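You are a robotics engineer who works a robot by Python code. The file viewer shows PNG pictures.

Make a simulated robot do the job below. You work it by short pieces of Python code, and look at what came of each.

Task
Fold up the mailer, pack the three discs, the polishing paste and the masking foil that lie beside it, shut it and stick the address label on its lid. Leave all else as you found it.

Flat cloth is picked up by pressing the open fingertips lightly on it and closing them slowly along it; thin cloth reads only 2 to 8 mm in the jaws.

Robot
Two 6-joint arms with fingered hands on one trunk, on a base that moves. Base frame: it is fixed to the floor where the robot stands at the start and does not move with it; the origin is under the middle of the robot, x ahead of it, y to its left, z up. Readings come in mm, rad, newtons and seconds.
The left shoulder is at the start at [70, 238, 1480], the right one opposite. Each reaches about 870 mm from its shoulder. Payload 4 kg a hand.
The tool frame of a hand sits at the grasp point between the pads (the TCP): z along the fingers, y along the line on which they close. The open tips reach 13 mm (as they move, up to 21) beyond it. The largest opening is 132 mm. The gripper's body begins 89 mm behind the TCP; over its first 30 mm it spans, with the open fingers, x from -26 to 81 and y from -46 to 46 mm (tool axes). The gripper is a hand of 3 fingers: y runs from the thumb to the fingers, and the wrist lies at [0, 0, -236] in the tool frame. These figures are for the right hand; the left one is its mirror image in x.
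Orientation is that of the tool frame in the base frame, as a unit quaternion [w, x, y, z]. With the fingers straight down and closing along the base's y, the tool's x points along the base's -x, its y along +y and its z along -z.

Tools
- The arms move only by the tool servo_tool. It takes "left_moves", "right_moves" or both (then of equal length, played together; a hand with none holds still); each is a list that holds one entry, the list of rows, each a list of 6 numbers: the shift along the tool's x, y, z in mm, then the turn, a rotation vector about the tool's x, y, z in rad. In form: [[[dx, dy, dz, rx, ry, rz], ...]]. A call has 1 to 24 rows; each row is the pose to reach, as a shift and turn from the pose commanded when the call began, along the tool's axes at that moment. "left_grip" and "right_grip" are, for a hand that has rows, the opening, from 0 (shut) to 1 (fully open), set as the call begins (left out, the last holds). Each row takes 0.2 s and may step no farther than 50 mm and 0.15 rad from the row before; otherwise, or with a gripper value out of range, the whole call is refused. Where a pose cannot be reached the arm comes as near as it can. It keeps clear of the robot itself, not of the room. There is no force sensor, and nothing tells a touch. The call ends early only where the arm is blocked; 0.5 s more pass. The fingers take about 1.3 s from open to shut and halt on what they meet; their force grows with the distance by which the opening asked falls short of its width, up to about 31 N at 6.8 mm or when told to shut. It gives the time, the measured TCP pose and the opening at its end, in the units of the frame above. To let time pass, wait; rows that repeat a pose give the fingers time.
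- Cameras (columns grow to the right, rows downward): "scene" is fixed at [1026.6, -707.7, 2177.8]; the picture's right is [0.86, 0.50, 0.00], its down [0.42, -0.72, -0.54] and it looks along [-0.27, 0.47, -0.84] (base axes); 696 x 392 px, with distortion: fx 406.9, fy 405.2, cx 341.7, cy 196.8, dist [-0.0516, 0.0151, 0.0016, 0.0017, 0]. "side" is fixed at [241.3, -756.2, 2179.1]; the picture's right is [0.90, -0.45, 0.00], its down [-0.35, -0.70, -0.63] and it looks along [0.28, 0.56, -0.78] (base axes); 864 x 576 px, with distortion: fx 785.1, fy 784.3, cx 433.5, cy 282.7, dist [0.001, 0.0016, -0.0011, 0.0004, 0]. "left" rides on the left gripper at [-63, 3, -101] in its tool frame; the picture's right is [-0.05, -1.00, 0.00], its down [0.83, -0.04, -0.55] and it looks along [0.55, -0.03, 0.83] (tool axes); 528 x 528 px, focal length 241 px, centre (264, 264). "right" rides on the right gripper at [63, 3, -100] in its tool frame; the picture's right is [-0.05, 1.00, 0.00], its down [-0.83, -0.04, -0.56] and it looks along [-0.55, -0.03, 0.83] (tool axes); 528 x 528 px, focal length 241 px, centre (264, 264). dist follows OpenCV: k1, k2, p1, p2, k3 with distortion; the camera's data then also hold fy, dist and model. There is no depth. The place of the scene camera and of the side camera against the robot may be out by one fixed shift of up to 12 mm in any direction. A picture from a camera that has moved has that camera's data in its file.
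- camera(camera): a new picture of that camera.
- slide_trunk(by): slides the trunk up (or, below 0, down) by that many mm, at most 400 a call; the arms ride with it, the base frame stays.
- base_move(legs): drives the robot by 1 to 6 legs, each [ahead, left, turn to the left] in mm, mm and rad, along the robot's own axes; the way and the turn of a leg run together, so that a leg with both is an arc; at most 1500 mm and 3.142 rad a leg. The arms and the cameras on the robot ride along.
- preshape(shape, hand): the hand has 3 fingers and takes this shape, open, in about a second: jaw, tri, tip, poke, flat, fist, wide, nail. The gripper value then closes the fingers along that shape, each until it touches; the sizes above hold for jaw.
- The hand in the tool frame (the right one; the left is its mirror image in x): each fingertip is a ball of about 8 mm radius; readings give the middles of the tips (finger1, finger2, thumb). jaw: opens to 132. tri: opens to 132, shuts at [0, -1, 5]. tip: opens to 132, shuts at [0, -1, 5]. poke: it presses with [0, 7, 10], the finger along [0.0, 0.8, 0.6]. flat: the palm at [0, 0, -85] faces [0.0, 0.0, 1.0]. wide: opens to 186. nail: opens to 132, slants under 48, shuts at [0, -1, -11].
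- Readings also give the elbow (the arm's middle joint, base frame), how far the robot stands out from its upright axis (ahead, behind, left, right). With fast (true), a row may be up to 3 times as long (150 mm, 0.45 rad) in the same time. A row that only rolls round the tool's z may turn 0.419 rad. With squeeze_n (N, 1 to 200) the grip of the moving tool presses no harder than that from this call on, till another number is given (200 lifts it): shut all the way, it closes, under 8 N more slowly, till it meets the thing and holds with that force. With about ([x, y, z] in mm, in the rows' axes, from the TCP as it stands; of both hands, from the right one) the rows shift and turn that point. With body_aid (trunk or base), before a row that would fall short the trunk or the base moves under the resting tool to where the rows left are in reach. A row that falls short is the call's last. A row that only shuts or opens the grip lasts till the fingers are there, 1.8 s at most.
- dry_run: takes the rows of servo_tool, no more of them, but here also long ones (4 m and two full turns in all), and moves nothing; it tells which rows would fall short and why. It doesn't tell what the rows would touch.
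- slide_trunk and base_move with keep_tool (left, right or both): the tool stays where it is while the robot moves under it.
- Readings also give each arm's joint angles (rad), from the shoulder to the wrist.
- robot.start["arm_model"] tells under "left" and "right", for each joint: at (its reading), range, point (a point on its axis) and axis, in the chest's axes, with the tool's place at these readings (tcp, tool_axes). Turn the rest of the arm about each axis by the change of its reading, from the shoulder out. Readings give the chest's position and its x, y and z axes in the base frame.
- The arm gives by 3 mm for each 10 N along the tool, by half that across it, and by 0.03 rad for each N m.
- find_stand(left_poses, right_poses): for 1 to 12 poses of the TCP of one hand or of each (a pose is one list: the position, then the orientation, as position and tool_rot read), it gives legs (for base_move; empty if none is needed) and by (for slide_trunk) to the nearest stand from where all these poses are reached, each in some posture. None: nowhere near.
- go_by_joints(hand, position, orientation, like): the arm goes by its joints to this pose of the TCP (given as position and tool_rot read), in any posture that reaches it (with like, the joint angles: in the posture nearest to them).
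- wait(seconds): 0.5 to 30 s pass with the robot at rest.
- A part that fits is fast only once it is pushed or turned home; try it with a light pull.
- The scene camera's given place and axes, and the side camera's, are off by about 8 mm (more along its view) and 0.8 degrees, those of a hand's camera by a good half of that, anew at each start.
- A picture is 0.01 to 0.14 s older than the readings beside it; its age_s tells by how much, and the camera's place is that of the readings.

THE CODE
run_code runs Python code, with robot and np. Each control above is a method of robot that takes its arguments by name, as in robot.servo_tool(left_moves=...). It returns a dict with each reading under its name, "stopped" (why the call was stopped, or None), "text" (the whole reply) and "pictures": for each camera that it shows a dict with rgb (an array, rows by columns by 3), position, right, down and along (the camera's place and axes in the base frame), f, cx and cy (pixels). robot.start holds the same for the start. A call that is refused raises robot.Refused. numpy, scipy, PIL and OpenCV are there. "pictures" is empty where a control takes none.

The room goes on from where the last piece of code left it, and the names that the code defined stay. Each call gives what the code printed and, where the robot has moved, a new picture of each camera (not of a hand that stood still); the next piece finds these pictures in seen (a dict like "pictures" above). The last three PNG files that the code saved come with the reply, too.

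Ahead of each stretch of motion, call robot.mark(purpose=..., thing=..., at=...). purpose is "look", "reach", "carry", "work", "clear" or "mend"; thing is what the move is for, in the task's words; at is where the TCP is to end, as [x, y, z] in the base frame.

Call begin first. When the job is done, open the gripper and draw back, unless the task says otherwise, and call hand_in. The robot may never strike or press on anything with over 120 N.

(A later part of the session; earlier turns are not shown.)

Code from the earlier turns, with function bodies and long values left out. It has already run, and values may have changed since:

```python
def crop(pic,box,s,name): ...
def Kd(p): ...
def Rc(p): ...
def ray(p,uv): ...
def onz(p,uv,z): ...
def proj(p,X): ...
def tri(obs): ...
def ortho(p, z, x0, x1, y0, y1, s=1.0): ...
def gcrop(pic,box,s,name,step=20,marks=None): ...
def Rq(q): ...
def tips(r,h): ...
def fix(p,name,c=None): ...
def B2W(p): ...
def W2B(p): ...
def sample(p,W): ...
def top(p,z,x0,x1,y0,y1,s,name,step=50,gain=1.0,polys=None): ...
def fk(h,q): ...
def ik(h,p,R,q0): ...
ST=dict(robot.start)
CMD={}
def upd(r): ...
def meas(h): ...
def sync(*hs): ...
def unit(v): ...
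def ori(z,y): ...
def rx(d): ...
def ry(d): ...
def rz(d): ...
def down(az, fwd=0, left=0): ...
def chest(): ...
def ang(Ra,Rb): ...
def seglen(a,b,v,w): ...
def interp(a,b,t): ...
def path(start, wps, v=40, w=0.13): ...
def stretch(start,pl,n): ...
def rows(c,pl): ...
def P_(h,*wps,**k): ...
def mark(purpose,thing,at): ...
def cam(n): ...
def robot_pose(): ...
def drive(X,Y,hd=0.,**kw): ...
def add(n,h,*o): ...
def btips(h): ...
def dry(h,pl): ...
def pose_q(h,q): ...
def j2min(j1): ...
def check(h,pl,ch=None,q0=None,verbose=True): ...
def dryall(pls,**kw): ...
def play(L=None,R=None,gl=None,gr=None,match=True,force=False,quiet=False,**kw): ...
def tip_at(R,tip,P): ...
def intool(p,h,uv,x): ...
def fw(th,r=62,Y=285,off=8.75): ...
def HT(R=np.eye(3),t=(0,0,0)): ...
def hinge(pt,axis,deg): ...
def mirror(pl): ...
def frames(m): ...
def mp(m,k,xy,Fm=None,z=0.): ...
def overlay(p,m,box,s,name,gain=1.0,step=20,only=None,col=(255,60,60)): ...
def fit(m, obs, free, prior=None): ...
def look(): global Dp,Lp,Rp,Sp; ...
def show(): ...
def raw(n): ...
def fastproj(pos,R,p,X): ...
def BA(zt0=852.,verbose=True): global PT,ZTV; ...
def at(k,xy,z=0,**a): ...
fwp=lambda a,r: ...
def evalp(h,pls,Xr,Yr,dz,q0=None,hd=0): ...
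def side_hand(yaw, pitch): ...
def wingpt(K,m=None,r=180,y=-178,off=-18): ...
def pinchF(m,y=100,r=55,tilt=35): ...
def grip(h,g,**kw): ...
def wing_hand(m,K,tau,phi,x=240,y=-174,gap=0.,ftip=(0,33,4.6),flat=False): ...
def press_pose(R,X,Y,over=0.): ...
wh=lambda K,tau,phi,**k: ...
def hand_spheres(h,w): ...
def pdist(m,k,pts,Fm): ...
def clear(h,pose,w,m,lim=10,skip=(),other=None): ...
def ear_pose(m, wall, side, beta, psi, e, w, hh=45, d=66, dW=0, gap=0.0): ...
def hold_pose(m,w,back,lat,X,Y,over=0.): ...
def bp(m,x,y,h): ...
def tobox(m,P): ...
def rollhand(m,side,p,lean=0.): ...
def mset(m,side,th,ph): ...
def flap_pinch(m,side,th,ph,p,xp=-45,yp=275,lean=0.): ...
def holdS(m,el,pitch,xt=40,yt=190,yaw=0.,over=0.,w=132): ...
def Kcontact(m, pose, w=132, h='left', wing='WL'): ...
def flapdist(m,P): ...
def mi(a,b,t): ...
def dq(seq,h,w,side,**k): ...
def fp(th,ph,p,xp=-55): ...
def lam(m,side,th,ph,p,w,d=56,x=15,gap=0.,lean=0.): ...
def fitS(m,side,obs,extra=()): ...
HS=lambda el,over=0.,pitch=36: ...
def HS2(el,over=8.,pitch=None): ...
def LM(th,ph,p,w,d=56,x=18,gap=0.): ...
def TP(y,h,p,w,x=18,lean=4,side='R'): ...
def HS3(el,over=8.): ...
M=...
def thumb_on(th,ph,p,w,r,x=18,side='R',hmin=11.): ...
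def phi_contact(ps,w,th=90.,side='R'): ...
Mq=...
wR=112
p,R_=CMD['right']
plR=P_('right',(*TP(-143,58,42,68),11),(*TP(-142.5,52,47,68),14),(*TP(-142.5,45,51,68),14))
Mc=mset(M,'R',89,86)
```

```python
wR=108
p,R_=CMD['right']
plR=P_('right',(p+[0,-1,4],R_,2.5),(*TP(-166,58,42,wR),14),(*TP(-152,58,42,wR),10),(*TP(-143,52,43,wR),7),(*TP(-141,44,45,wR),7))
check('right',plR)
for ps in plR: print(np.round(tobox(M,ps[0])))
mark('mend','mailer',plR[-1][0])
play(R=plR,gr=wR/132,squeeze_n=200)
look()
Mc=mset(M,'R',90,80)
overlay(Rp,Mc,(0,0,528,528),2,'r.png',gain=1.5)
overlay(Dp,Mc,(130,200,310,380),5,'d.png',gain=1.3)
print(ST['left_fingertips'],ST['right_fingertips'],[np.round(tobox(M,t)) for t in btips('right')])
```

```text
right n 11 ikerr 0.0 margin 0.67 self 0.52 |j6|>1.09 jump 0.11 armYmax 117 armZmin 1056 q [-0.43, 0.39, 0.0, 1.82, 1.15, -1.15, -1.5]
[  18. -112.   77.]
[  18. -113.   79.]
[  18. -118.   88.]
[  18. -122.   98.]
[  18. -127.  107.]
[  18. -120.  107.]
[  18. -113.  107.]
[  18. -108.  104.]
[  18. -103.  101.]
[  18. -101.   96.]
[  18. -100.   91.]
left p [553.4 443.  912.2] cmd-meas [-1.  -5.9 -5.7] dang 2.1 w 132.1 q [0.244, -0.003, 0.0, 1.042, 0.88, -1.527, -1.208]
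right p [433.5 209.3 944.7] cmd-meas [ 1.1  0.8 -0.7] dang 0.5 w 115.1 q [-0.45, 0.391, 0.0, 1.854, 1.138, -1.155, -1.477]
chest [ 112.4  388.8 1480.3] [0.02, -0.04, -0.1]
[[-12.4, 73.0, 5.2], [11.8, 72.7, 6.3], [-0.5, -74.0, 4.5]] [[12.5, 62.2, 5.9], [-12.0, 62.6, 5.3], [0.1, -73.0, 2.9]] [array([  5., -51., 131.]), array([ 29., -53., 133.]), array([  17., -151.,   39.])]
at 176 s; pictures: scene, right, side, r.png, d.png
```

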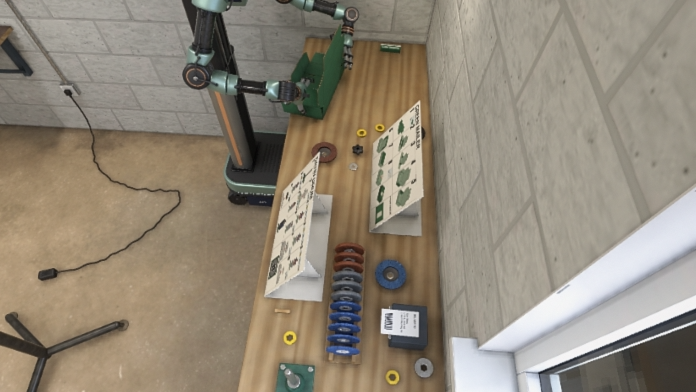

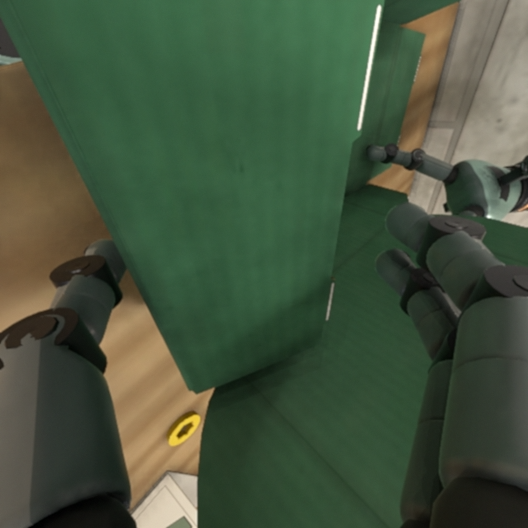

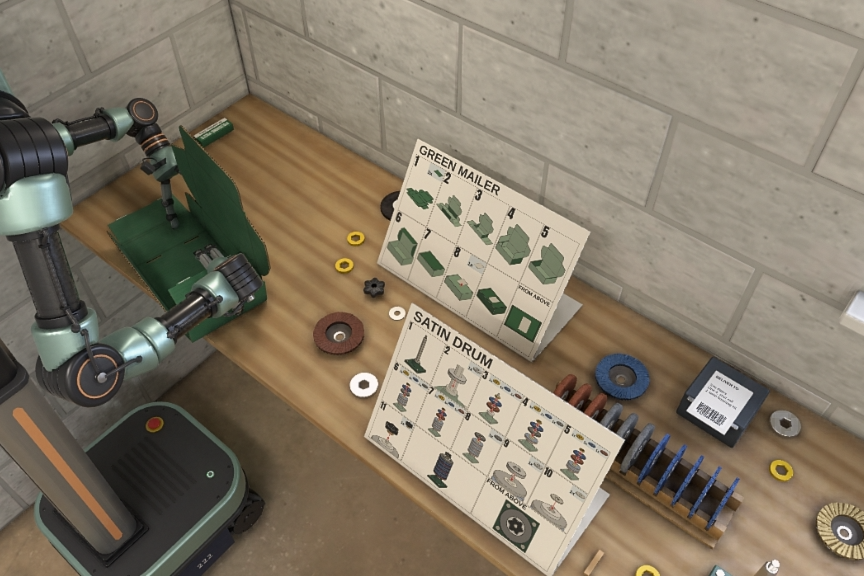

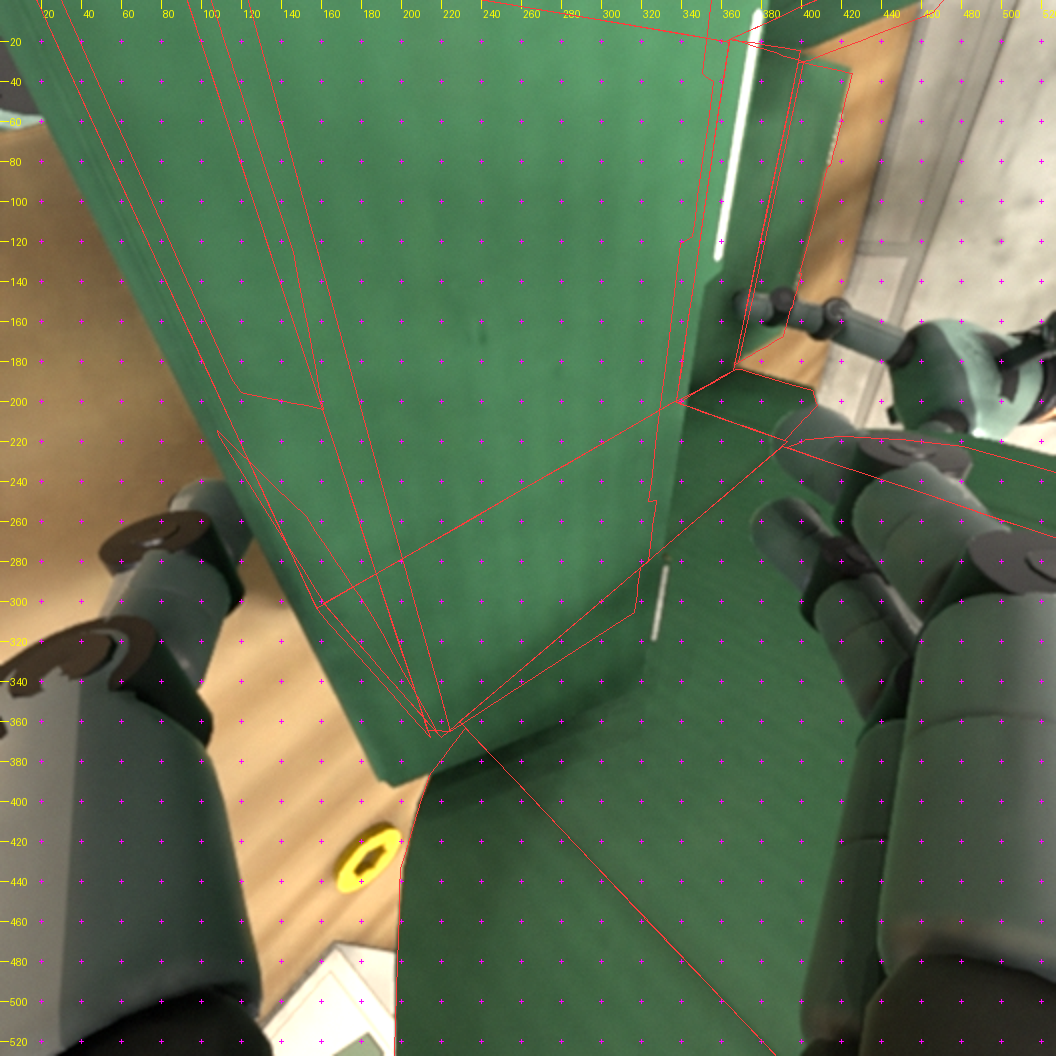

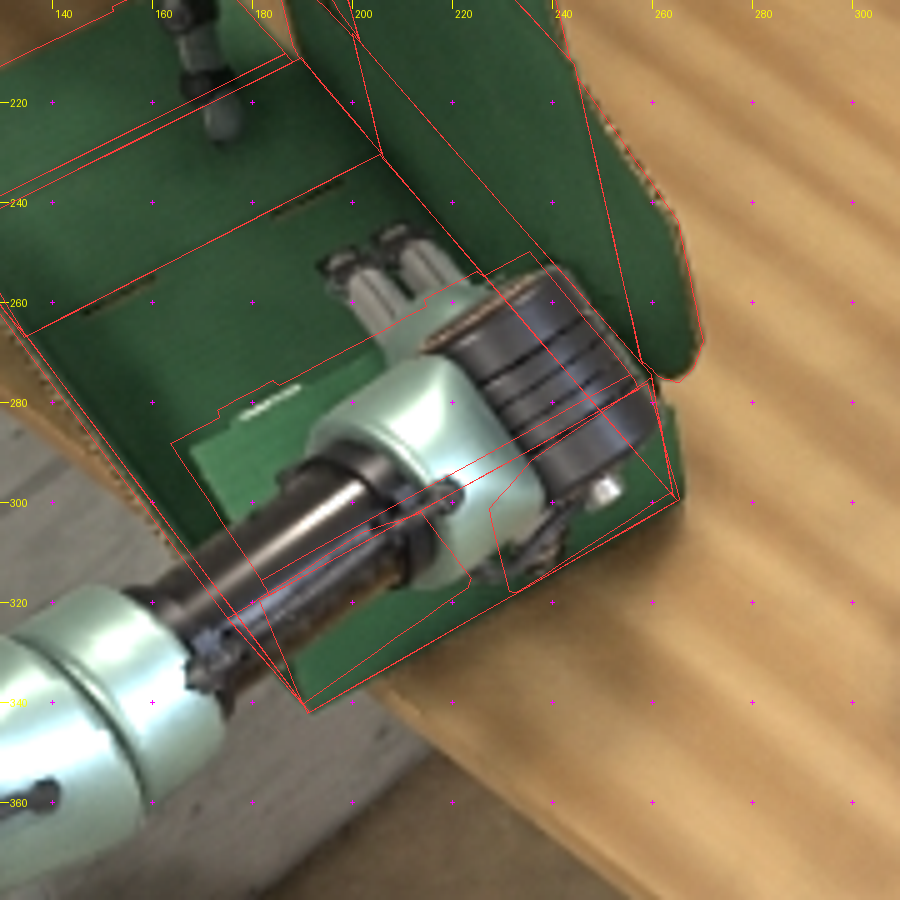

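```python
plR=P_('right',(*TP(-144,41,46,128.8),5),(*TP(-140,39,47,128.8),4))
for ps in plR: print(np.round(tobox(M,ps[0])))
mark('work','mailer',plR[-1][0])
play(R=plR)
look()
Mc=mset(M,'R',90,80)
overlay(Rp,Mc,(0,0,528,528),2,'r.png',gain=1.5)
overlay(Dp,Mc,(130,200,310,380),5,'d.png',gain=1.3)
print(ST['left_fingertips'],ST['right_fingertips'],[np.round(tobox(M,t)) for t in btips('right')])
```

```text
[ 18. -97.  93.]
[ 18. -94.  95.]
[ 18. -92.  93.]
[ 18. -89.  92.]
left p [553.4 443.2 912. ] cmd-meas [-1.  -6.1 -5.5] dang 2.3 w 131.8 q [0.246, -0.003, 0.0, 1.042, 0.878, -1.527, -1.208]
right p [435.4 218.6 945.2] cmd-meas [ 1.3  1.4 -0.6] dang 0.6 w 115.1 q [-0.443, 0.34, 0.0, 1.881, 1.044, -1.19, -1.442]
chest [ 112.4  388.9 1480.3] [0.02, -0.04, -0.1]
[[-11.5, 74.1, 6.4], [11.8, 72.7, 6.3], [-0.5, -74.0, 4.5]] [[12.5, 62.2, 5.9], [-12.0, 62.6, 5.3], [-0.4, -73.0, 3.3]] [array([  5., -41., 129.]), array([ 29., -42., 131.]), array([  17., -143.,   41.])]
at 177 s; pictures: scene, right, side, r.png, d.png
```

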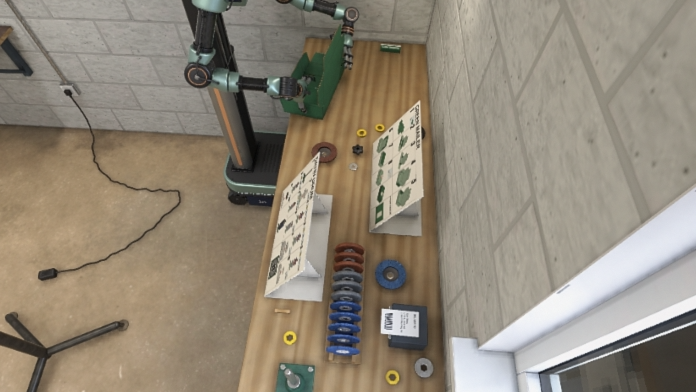

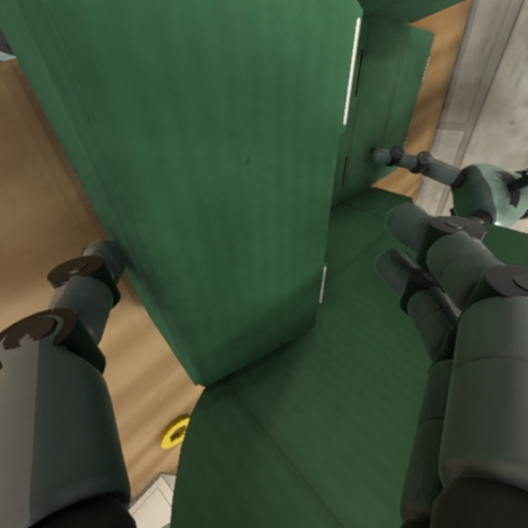

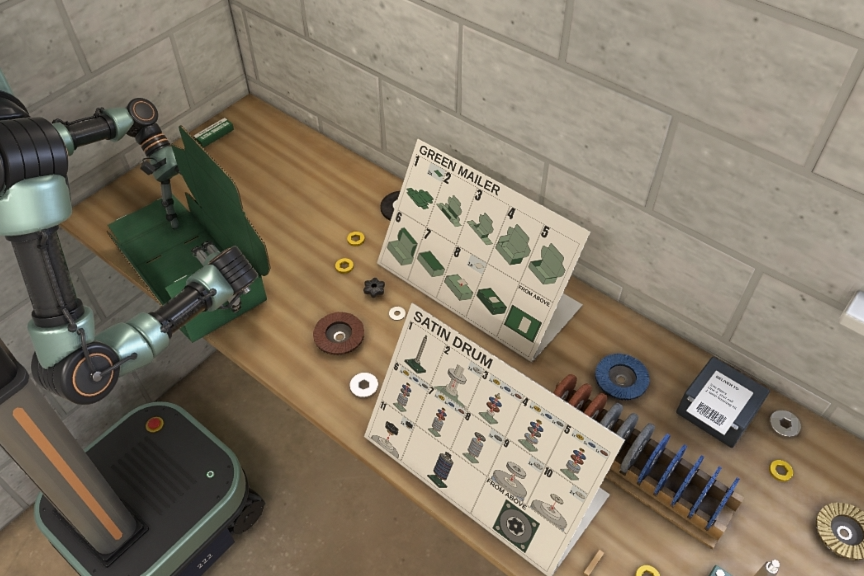

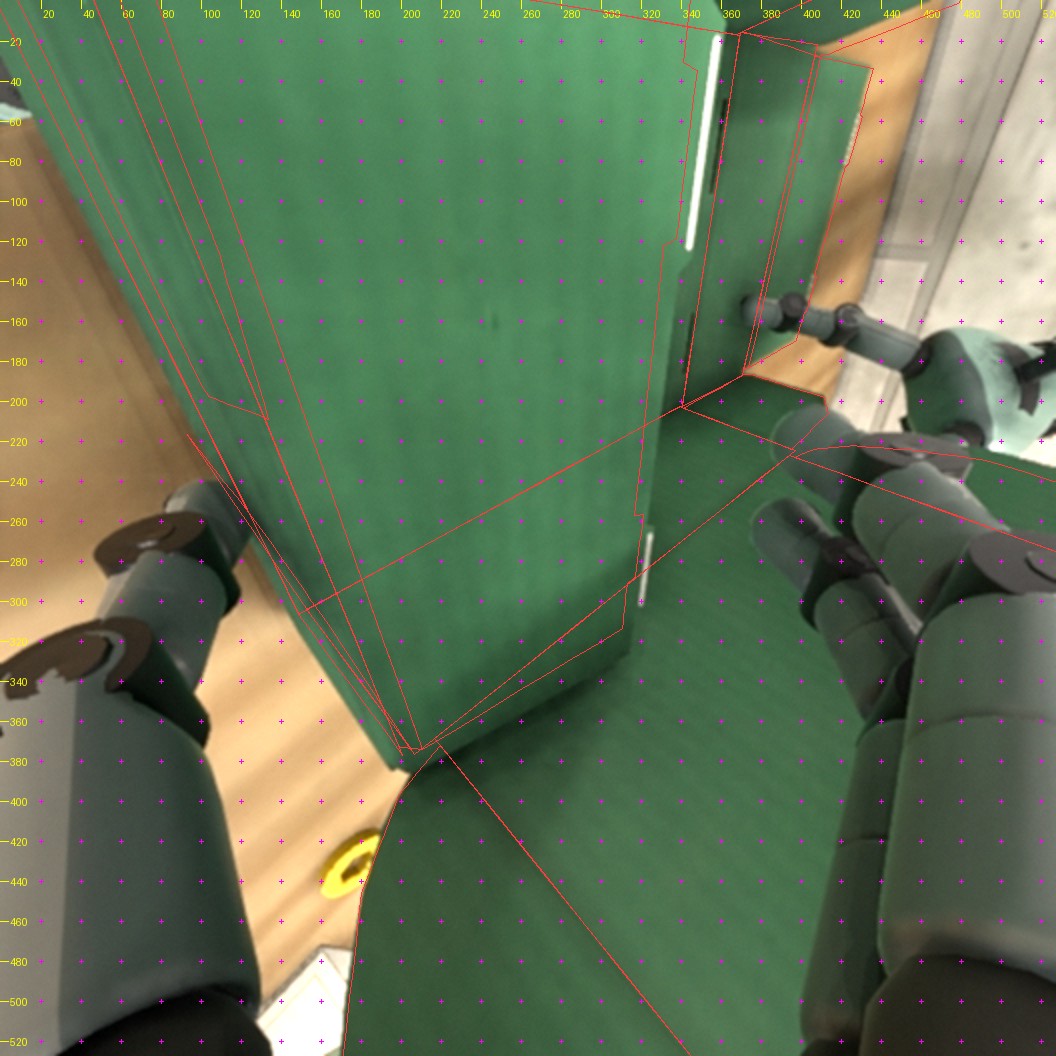

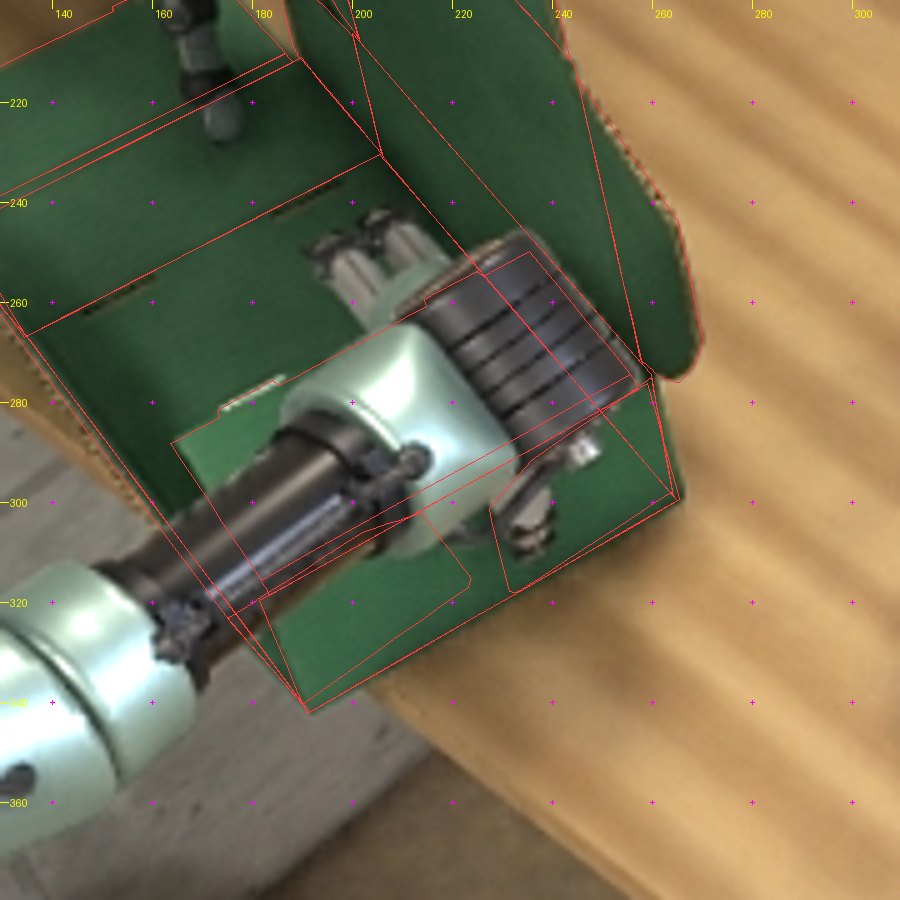

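```python
grip('right',0,squeeze_n=12); show()
look()
Mc=mset(M,'R',90,97)
overlay(Rp,Mc,(0,0,528,528),2,'r.png',gain=1.5)
overlay(Dp,Mc,(130,200,310,380),5,'d.png',gain=1.3)
print([np.round(tobox(M,t)) for t in btips('right')])
```

```text
right width 70.6 [[11.4, 30.3, 5.5], [-12.0, 23.2, 5.0], [0.0, -72.8, 3.5]] None
left p [553.4 443.4 911.9] cmd-meas [-1.  -6.3 -5.4] dang 2.3 w 131.8 q [0.246, -0.003, 0.0, 1.042, 0.878, -1.527, -1.208]
right p [435.3 219.1 945.5] cmd-meas [ 1.3  1.  -0.9] dang 0.5 w 70.6 q [-0.443, 0.34, 0.0, 1.881, 1.045, -1.19, -1.442]
chest [ 112.5  389.1 1480.3] [0.01, -0.03, -0.1]
[array([  6., -64., 108.]), array([ 29., -71., 105.]), array([  17., -142.,   41.])]
at 183 s; pictures: scene, right, side, r.png, d.png
```

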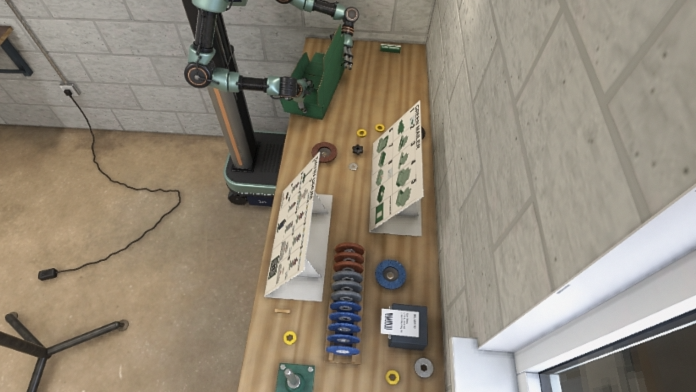

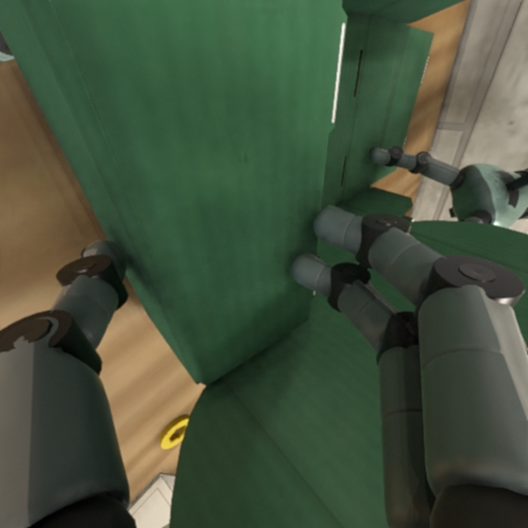

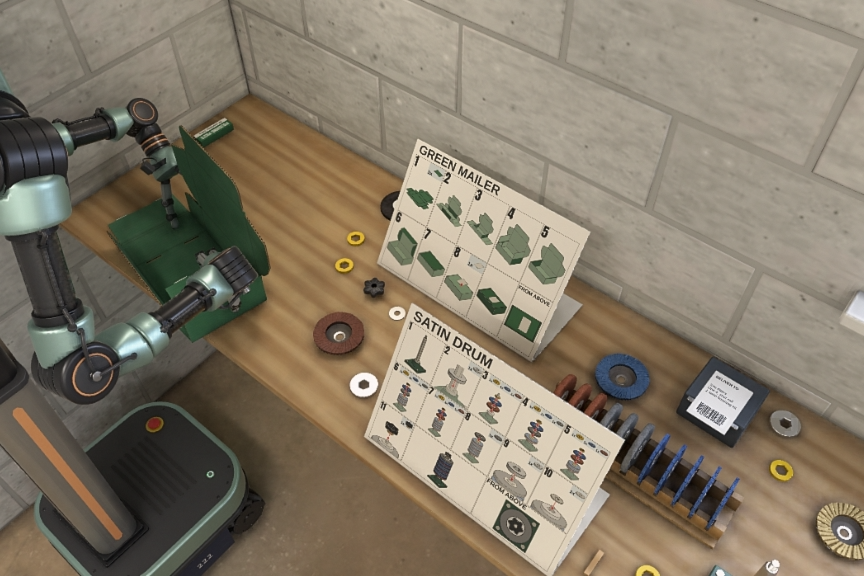

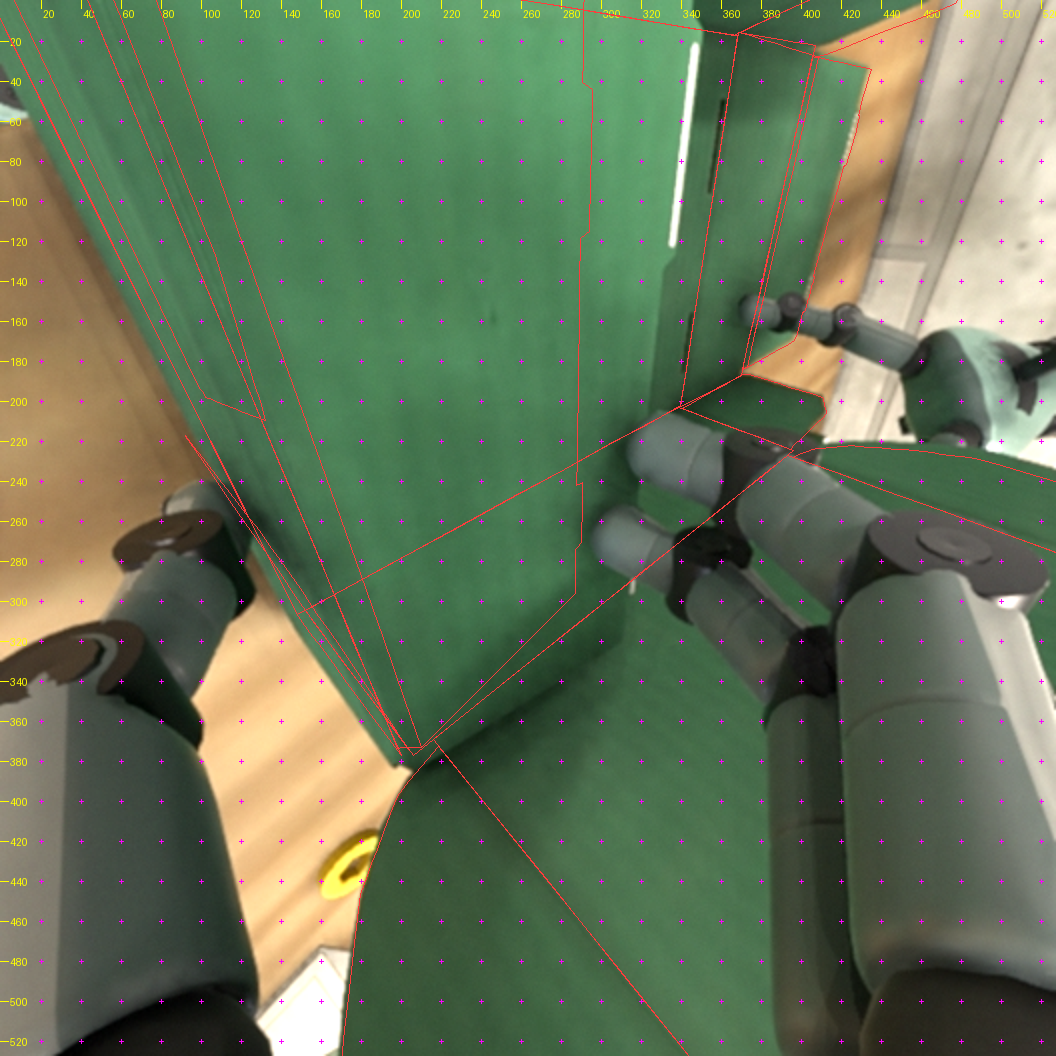

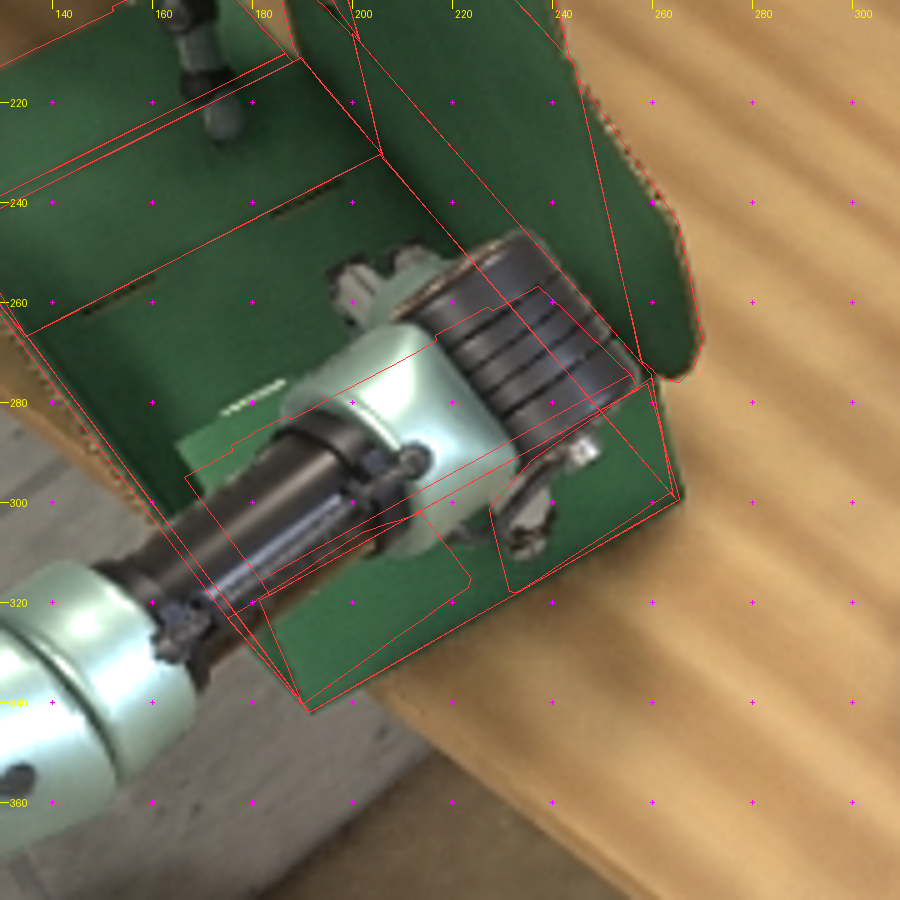

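```python
plR=P_('right',(*TP(-141,32,48,128.8),5),(*TP(-141,24,50,128.8),5))
for ps in plR: print(np.round(tobox(M,ps[0])))
play(R=plR,gr=0,squeeze_n=25)
look()
Mc=mset(M,'R',90,105)
overlay(Rp,Mc,(0,0,528,528),2,'r.png',gain=1.5)
overlay(Dp,Mc,(130,200,310,380),5,'d.png',gain=1.3)
print(ST['right_fingertips'],[np.round(tobox(M,t)) for t in btips('right')])
```

```text
[ 18. -89.  88.]
[ 18. -89.  84.]
[ 18. -89.  79.]
[ 18. -88.  74.]
left p [552.8 441.5 912.8] cmd-meas [-0.4 -4.4 -6.3] dang 2.1 w 131.6 q [0.246, -0.003, 0.0, 1.04, 0.878, -1.525, -1.211]
right p [435.3 216.6 930.6] cmd-meas [ 1.6  5.1 -3.7] dang 1.1 w 57.3 q [-0.429, 0.293, 0.0, 1.864, 0.937, -1.211, -1.435]
chest [ 112.2  386.9 1478.8] [0.08, -0.08, -0.1]
[[12.9, 26.2, 4.9], [-11.8, 13.2, 4.0], [-0.3, -63.0, 3.1]] [array([  5., -69.,  90.]), array([ 29., -81.,  83.]), array([  18., -140.,   36.])]
at 185 s; pictures: scene, right, side, r.png, d.png
```

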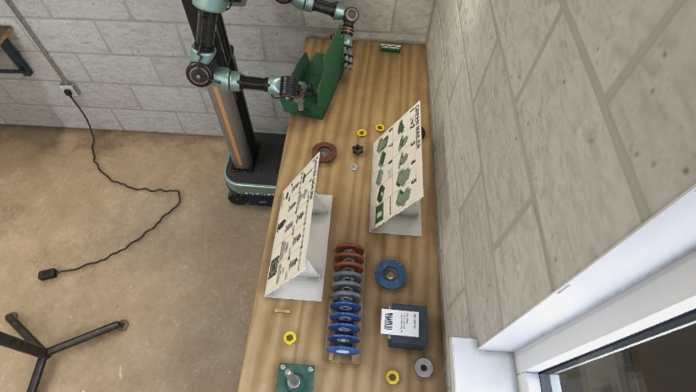

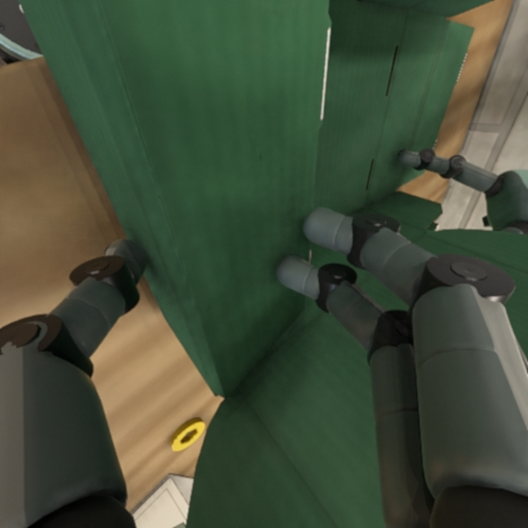

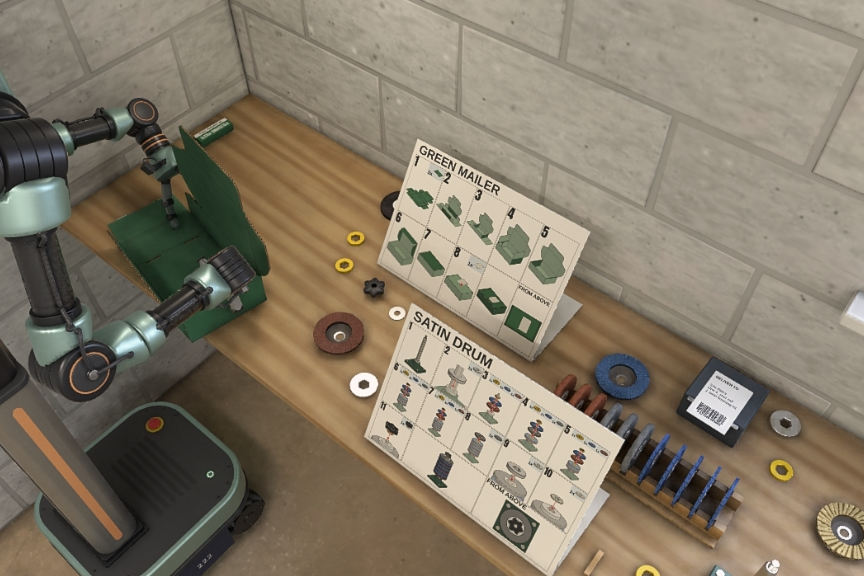

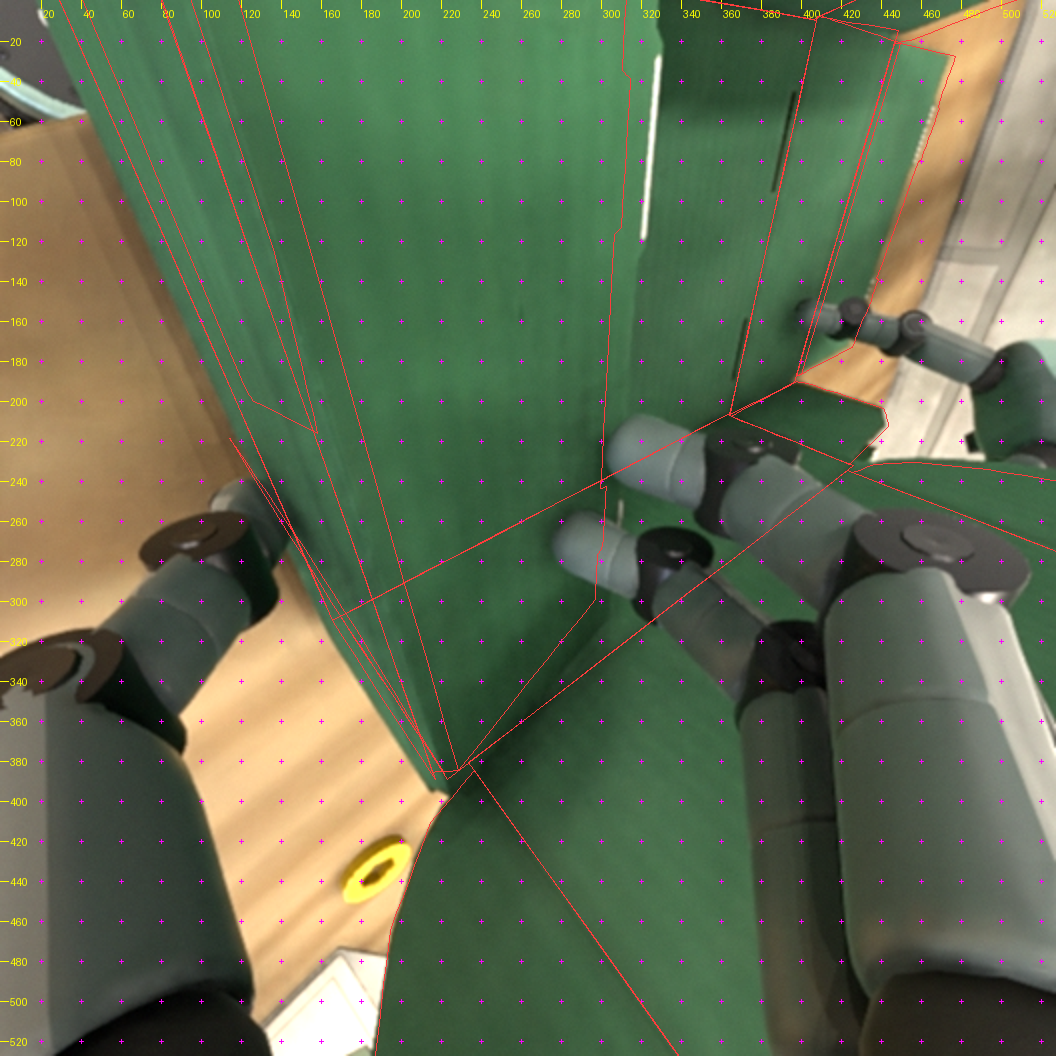

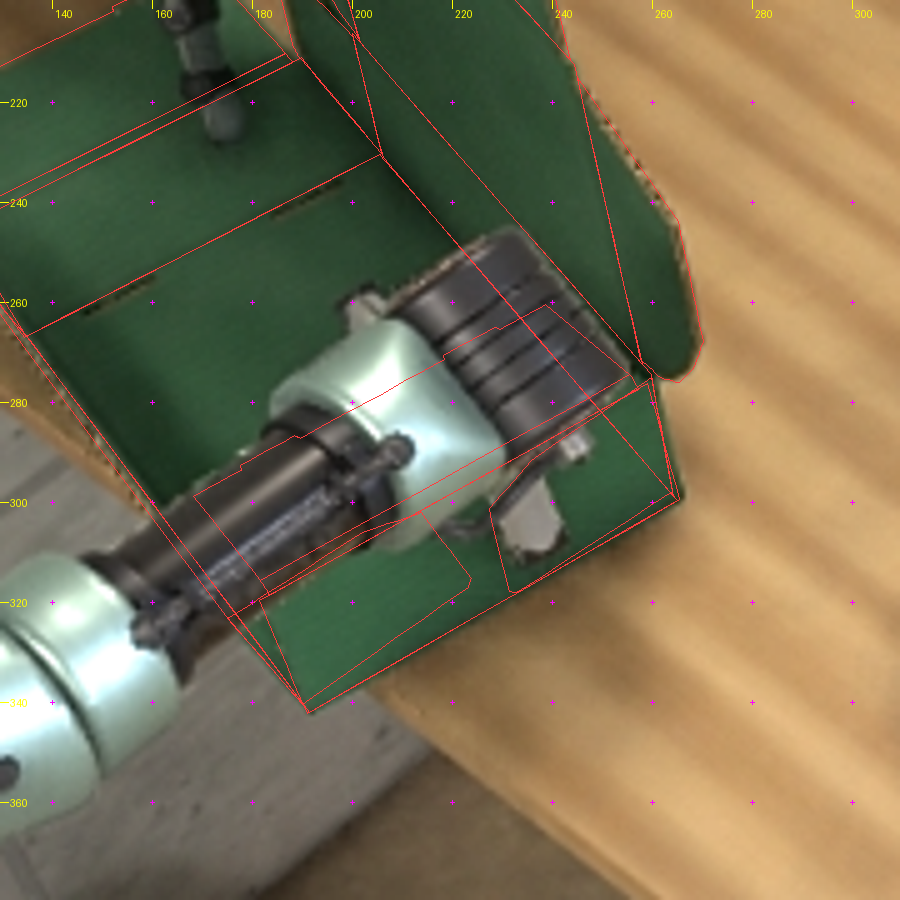

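```python
def FPz(y,h,p,bf=10,x=18,lean=4,side='R'):
    R=rollhand(M,side,p,lean); return tip_at(R,(0,bf,4.5),bp(M,x,y,h)),R
print(np.round(tobox(M,CMD['right'][0])))
plR=P_('right',(*FPz(-82,69,57),4),(*FPz(-87,56,65),4))
for ps in plR: print(np.round(tobox(M,ps[0])))
play(R=plR)
look()
Mc=mset(M,'R',90,131)
overlay(Rp,Mc,(0,0,528,528),2,'r.png',gain=1.5)
overlay(Dp,Mc,(130,200,310,380),5,'d.png',gain=1.3)
overlay(Lp,Mc,(0,0,528,264),2,'l.png',gain=1.8)
print(ST['right_fingertips'],[np.round(tobox(M,t)) for t in btips('right')])
```

```text
[ 18. -88.  74.]
[ 18. -89.  72.]
[ 18. -91.  70.]
[ 18. -93.  67.]
[ 18. -94.  64.]
[ 18. -95.  62.]
[ 18. -97.  59.]
[ 18. -98.  56.]
left p [551.9 443.2 912.1] cmd-meas [ 0.6 -6.1 -5.6] dang 1.8 w 131.2 q [0.246, -0.003, 0.0, 1.037, 0.883, -1.522, -1.216]
right p [433.6 213.4 922.2] cmd-meas [  1.3  -1.8 -13.5] dang 1.6 w 58.9 q [-0.415, 0.159, 0.0, 1.937, 0.578, -1.33, -1.368]
chest [ 109.5  389.6 1479.4] [-0.06, -0.13, -0.1]
[[12.9, 26.2, 4.9], [-12.3, 21.4, 3.3], [0.0, -54.6, 5.6]] [array([  3., -70.,  76.]), array([ 28., -76.,  77.]), array([  17., -143.,   40.])]
at 186 s; pictures: scene, right, side, r.png, d.png, l.png
```

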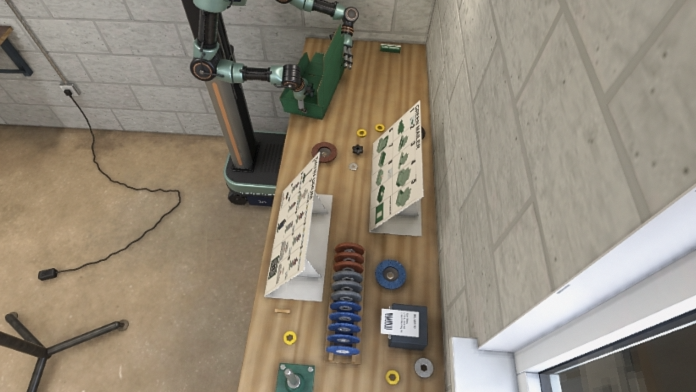

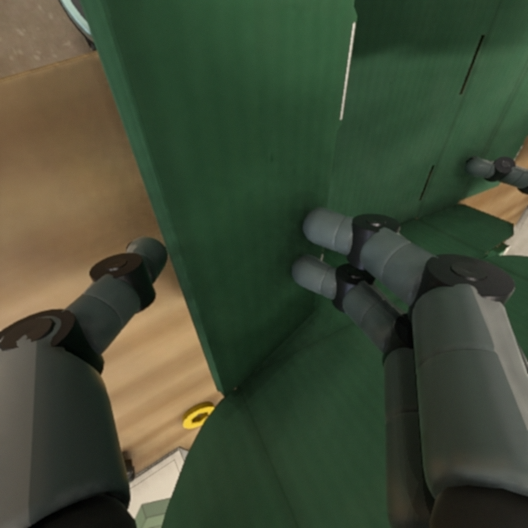

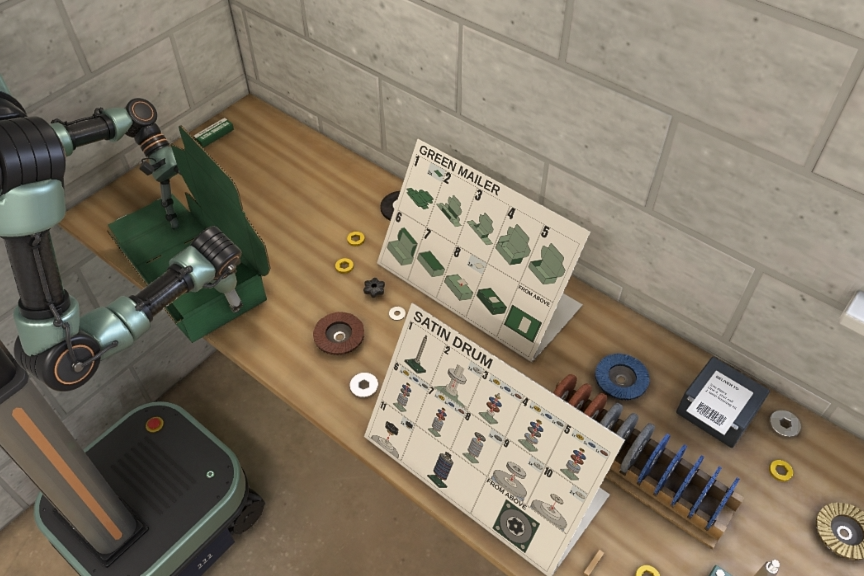

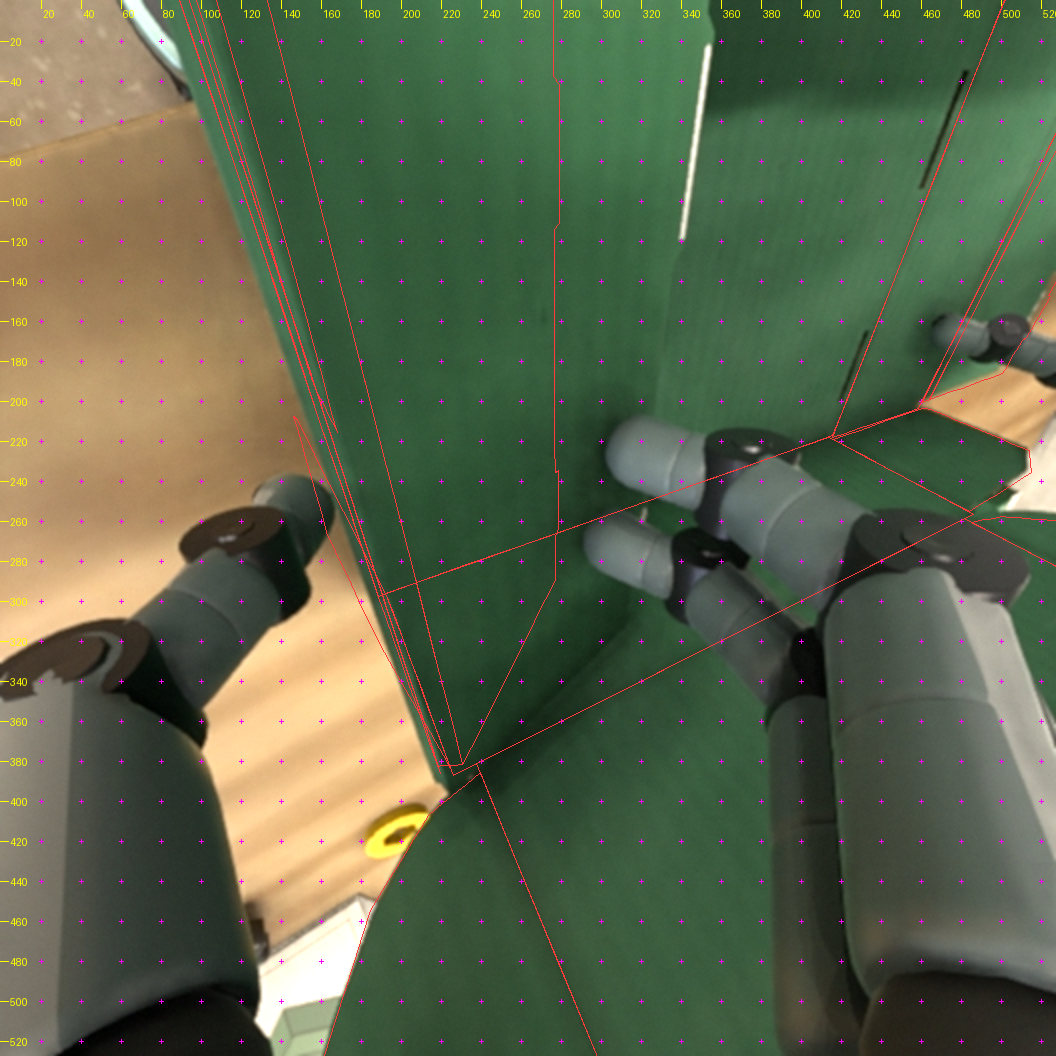

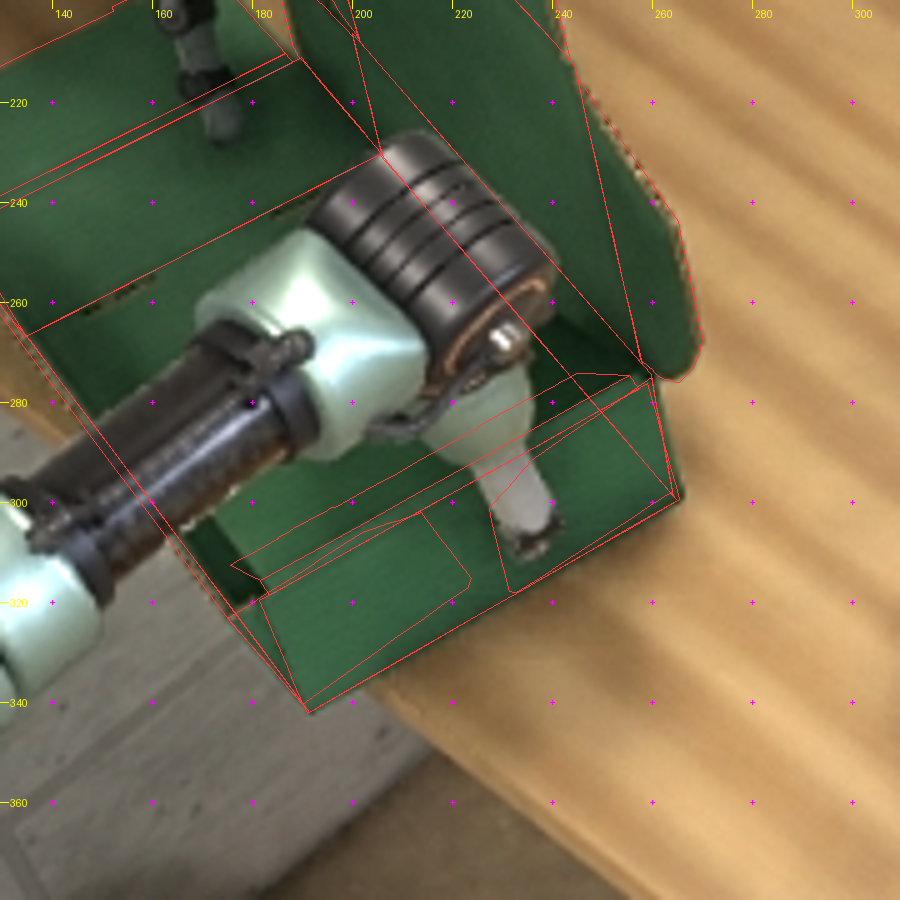

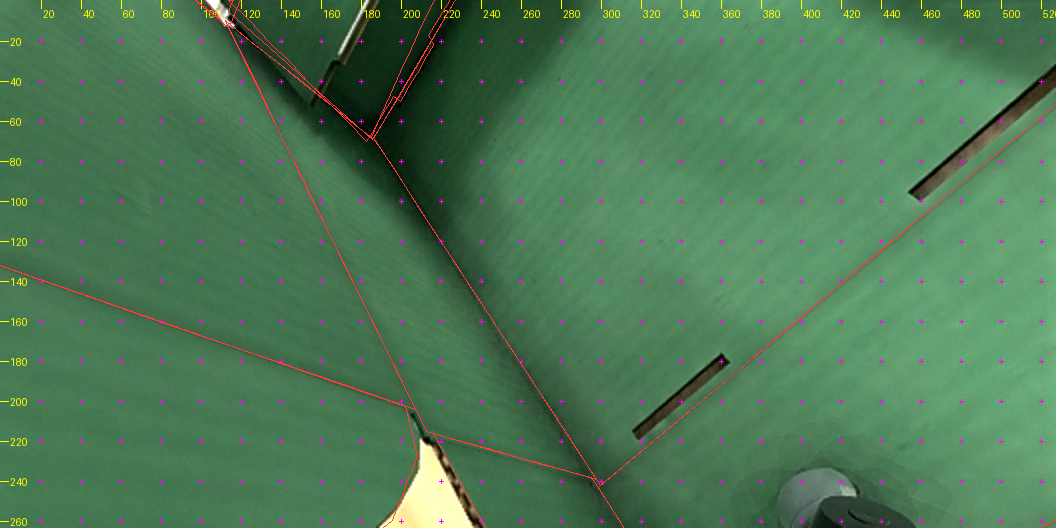

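```python
p,R_=CMD['right']
mark('work','mailer',p+[0,0,9])
play(R=P_('right',(p+[0,1,9],R_,5)))
look()
gcrop(np.clip(Dp['rgb']*1.8,0,255).astype(np.uint8),(140,260,240,350),11,'d.png',step=10)
gcrop(np.clip(Sp['rgb']*1.6,0,255).astype(np.uint8),(270,60,340,130),14,'s.png',step=10)
gcrop(np.clip(Lp['rgb']*3.5,0,255).astype(np.uint8),(80,0,300,120),5,'l.png')
print(ST['right_fingertips'],[np.round(tobox(M,t)) for t in btips('right')])
```

```text
left p [552.3 443.1 912. ] cmd-meas [ 0.1 -6.  -5.5] dang 1.9 w 131.8 q [0.244, -0.003, 0.0, 1.042, 0.881, -1.525, -1.211]
right p [434.9 213.5 922.7] cmd-meas [-0.1 -0.8 -5. ] dang 0.8 w 57.9 q [-0.414, 0.15, 0.0, 1.95, 0.559, -1.354, -1.358]
chest [ 111.7  390.1 1478.8] [-0.04, -0.07, -0.09]
[[12.9, 26.2, 4.9], [-12.1, 20.3, 3.8], [-0.5, -53.8, 5.7]] [array([  5., -70.,  76.]), array([ 30., -77.,  76.]), array([  19., -142.,   41.])]
at 187 s; pictures: scene, side, d.png, s.png, l.png
```

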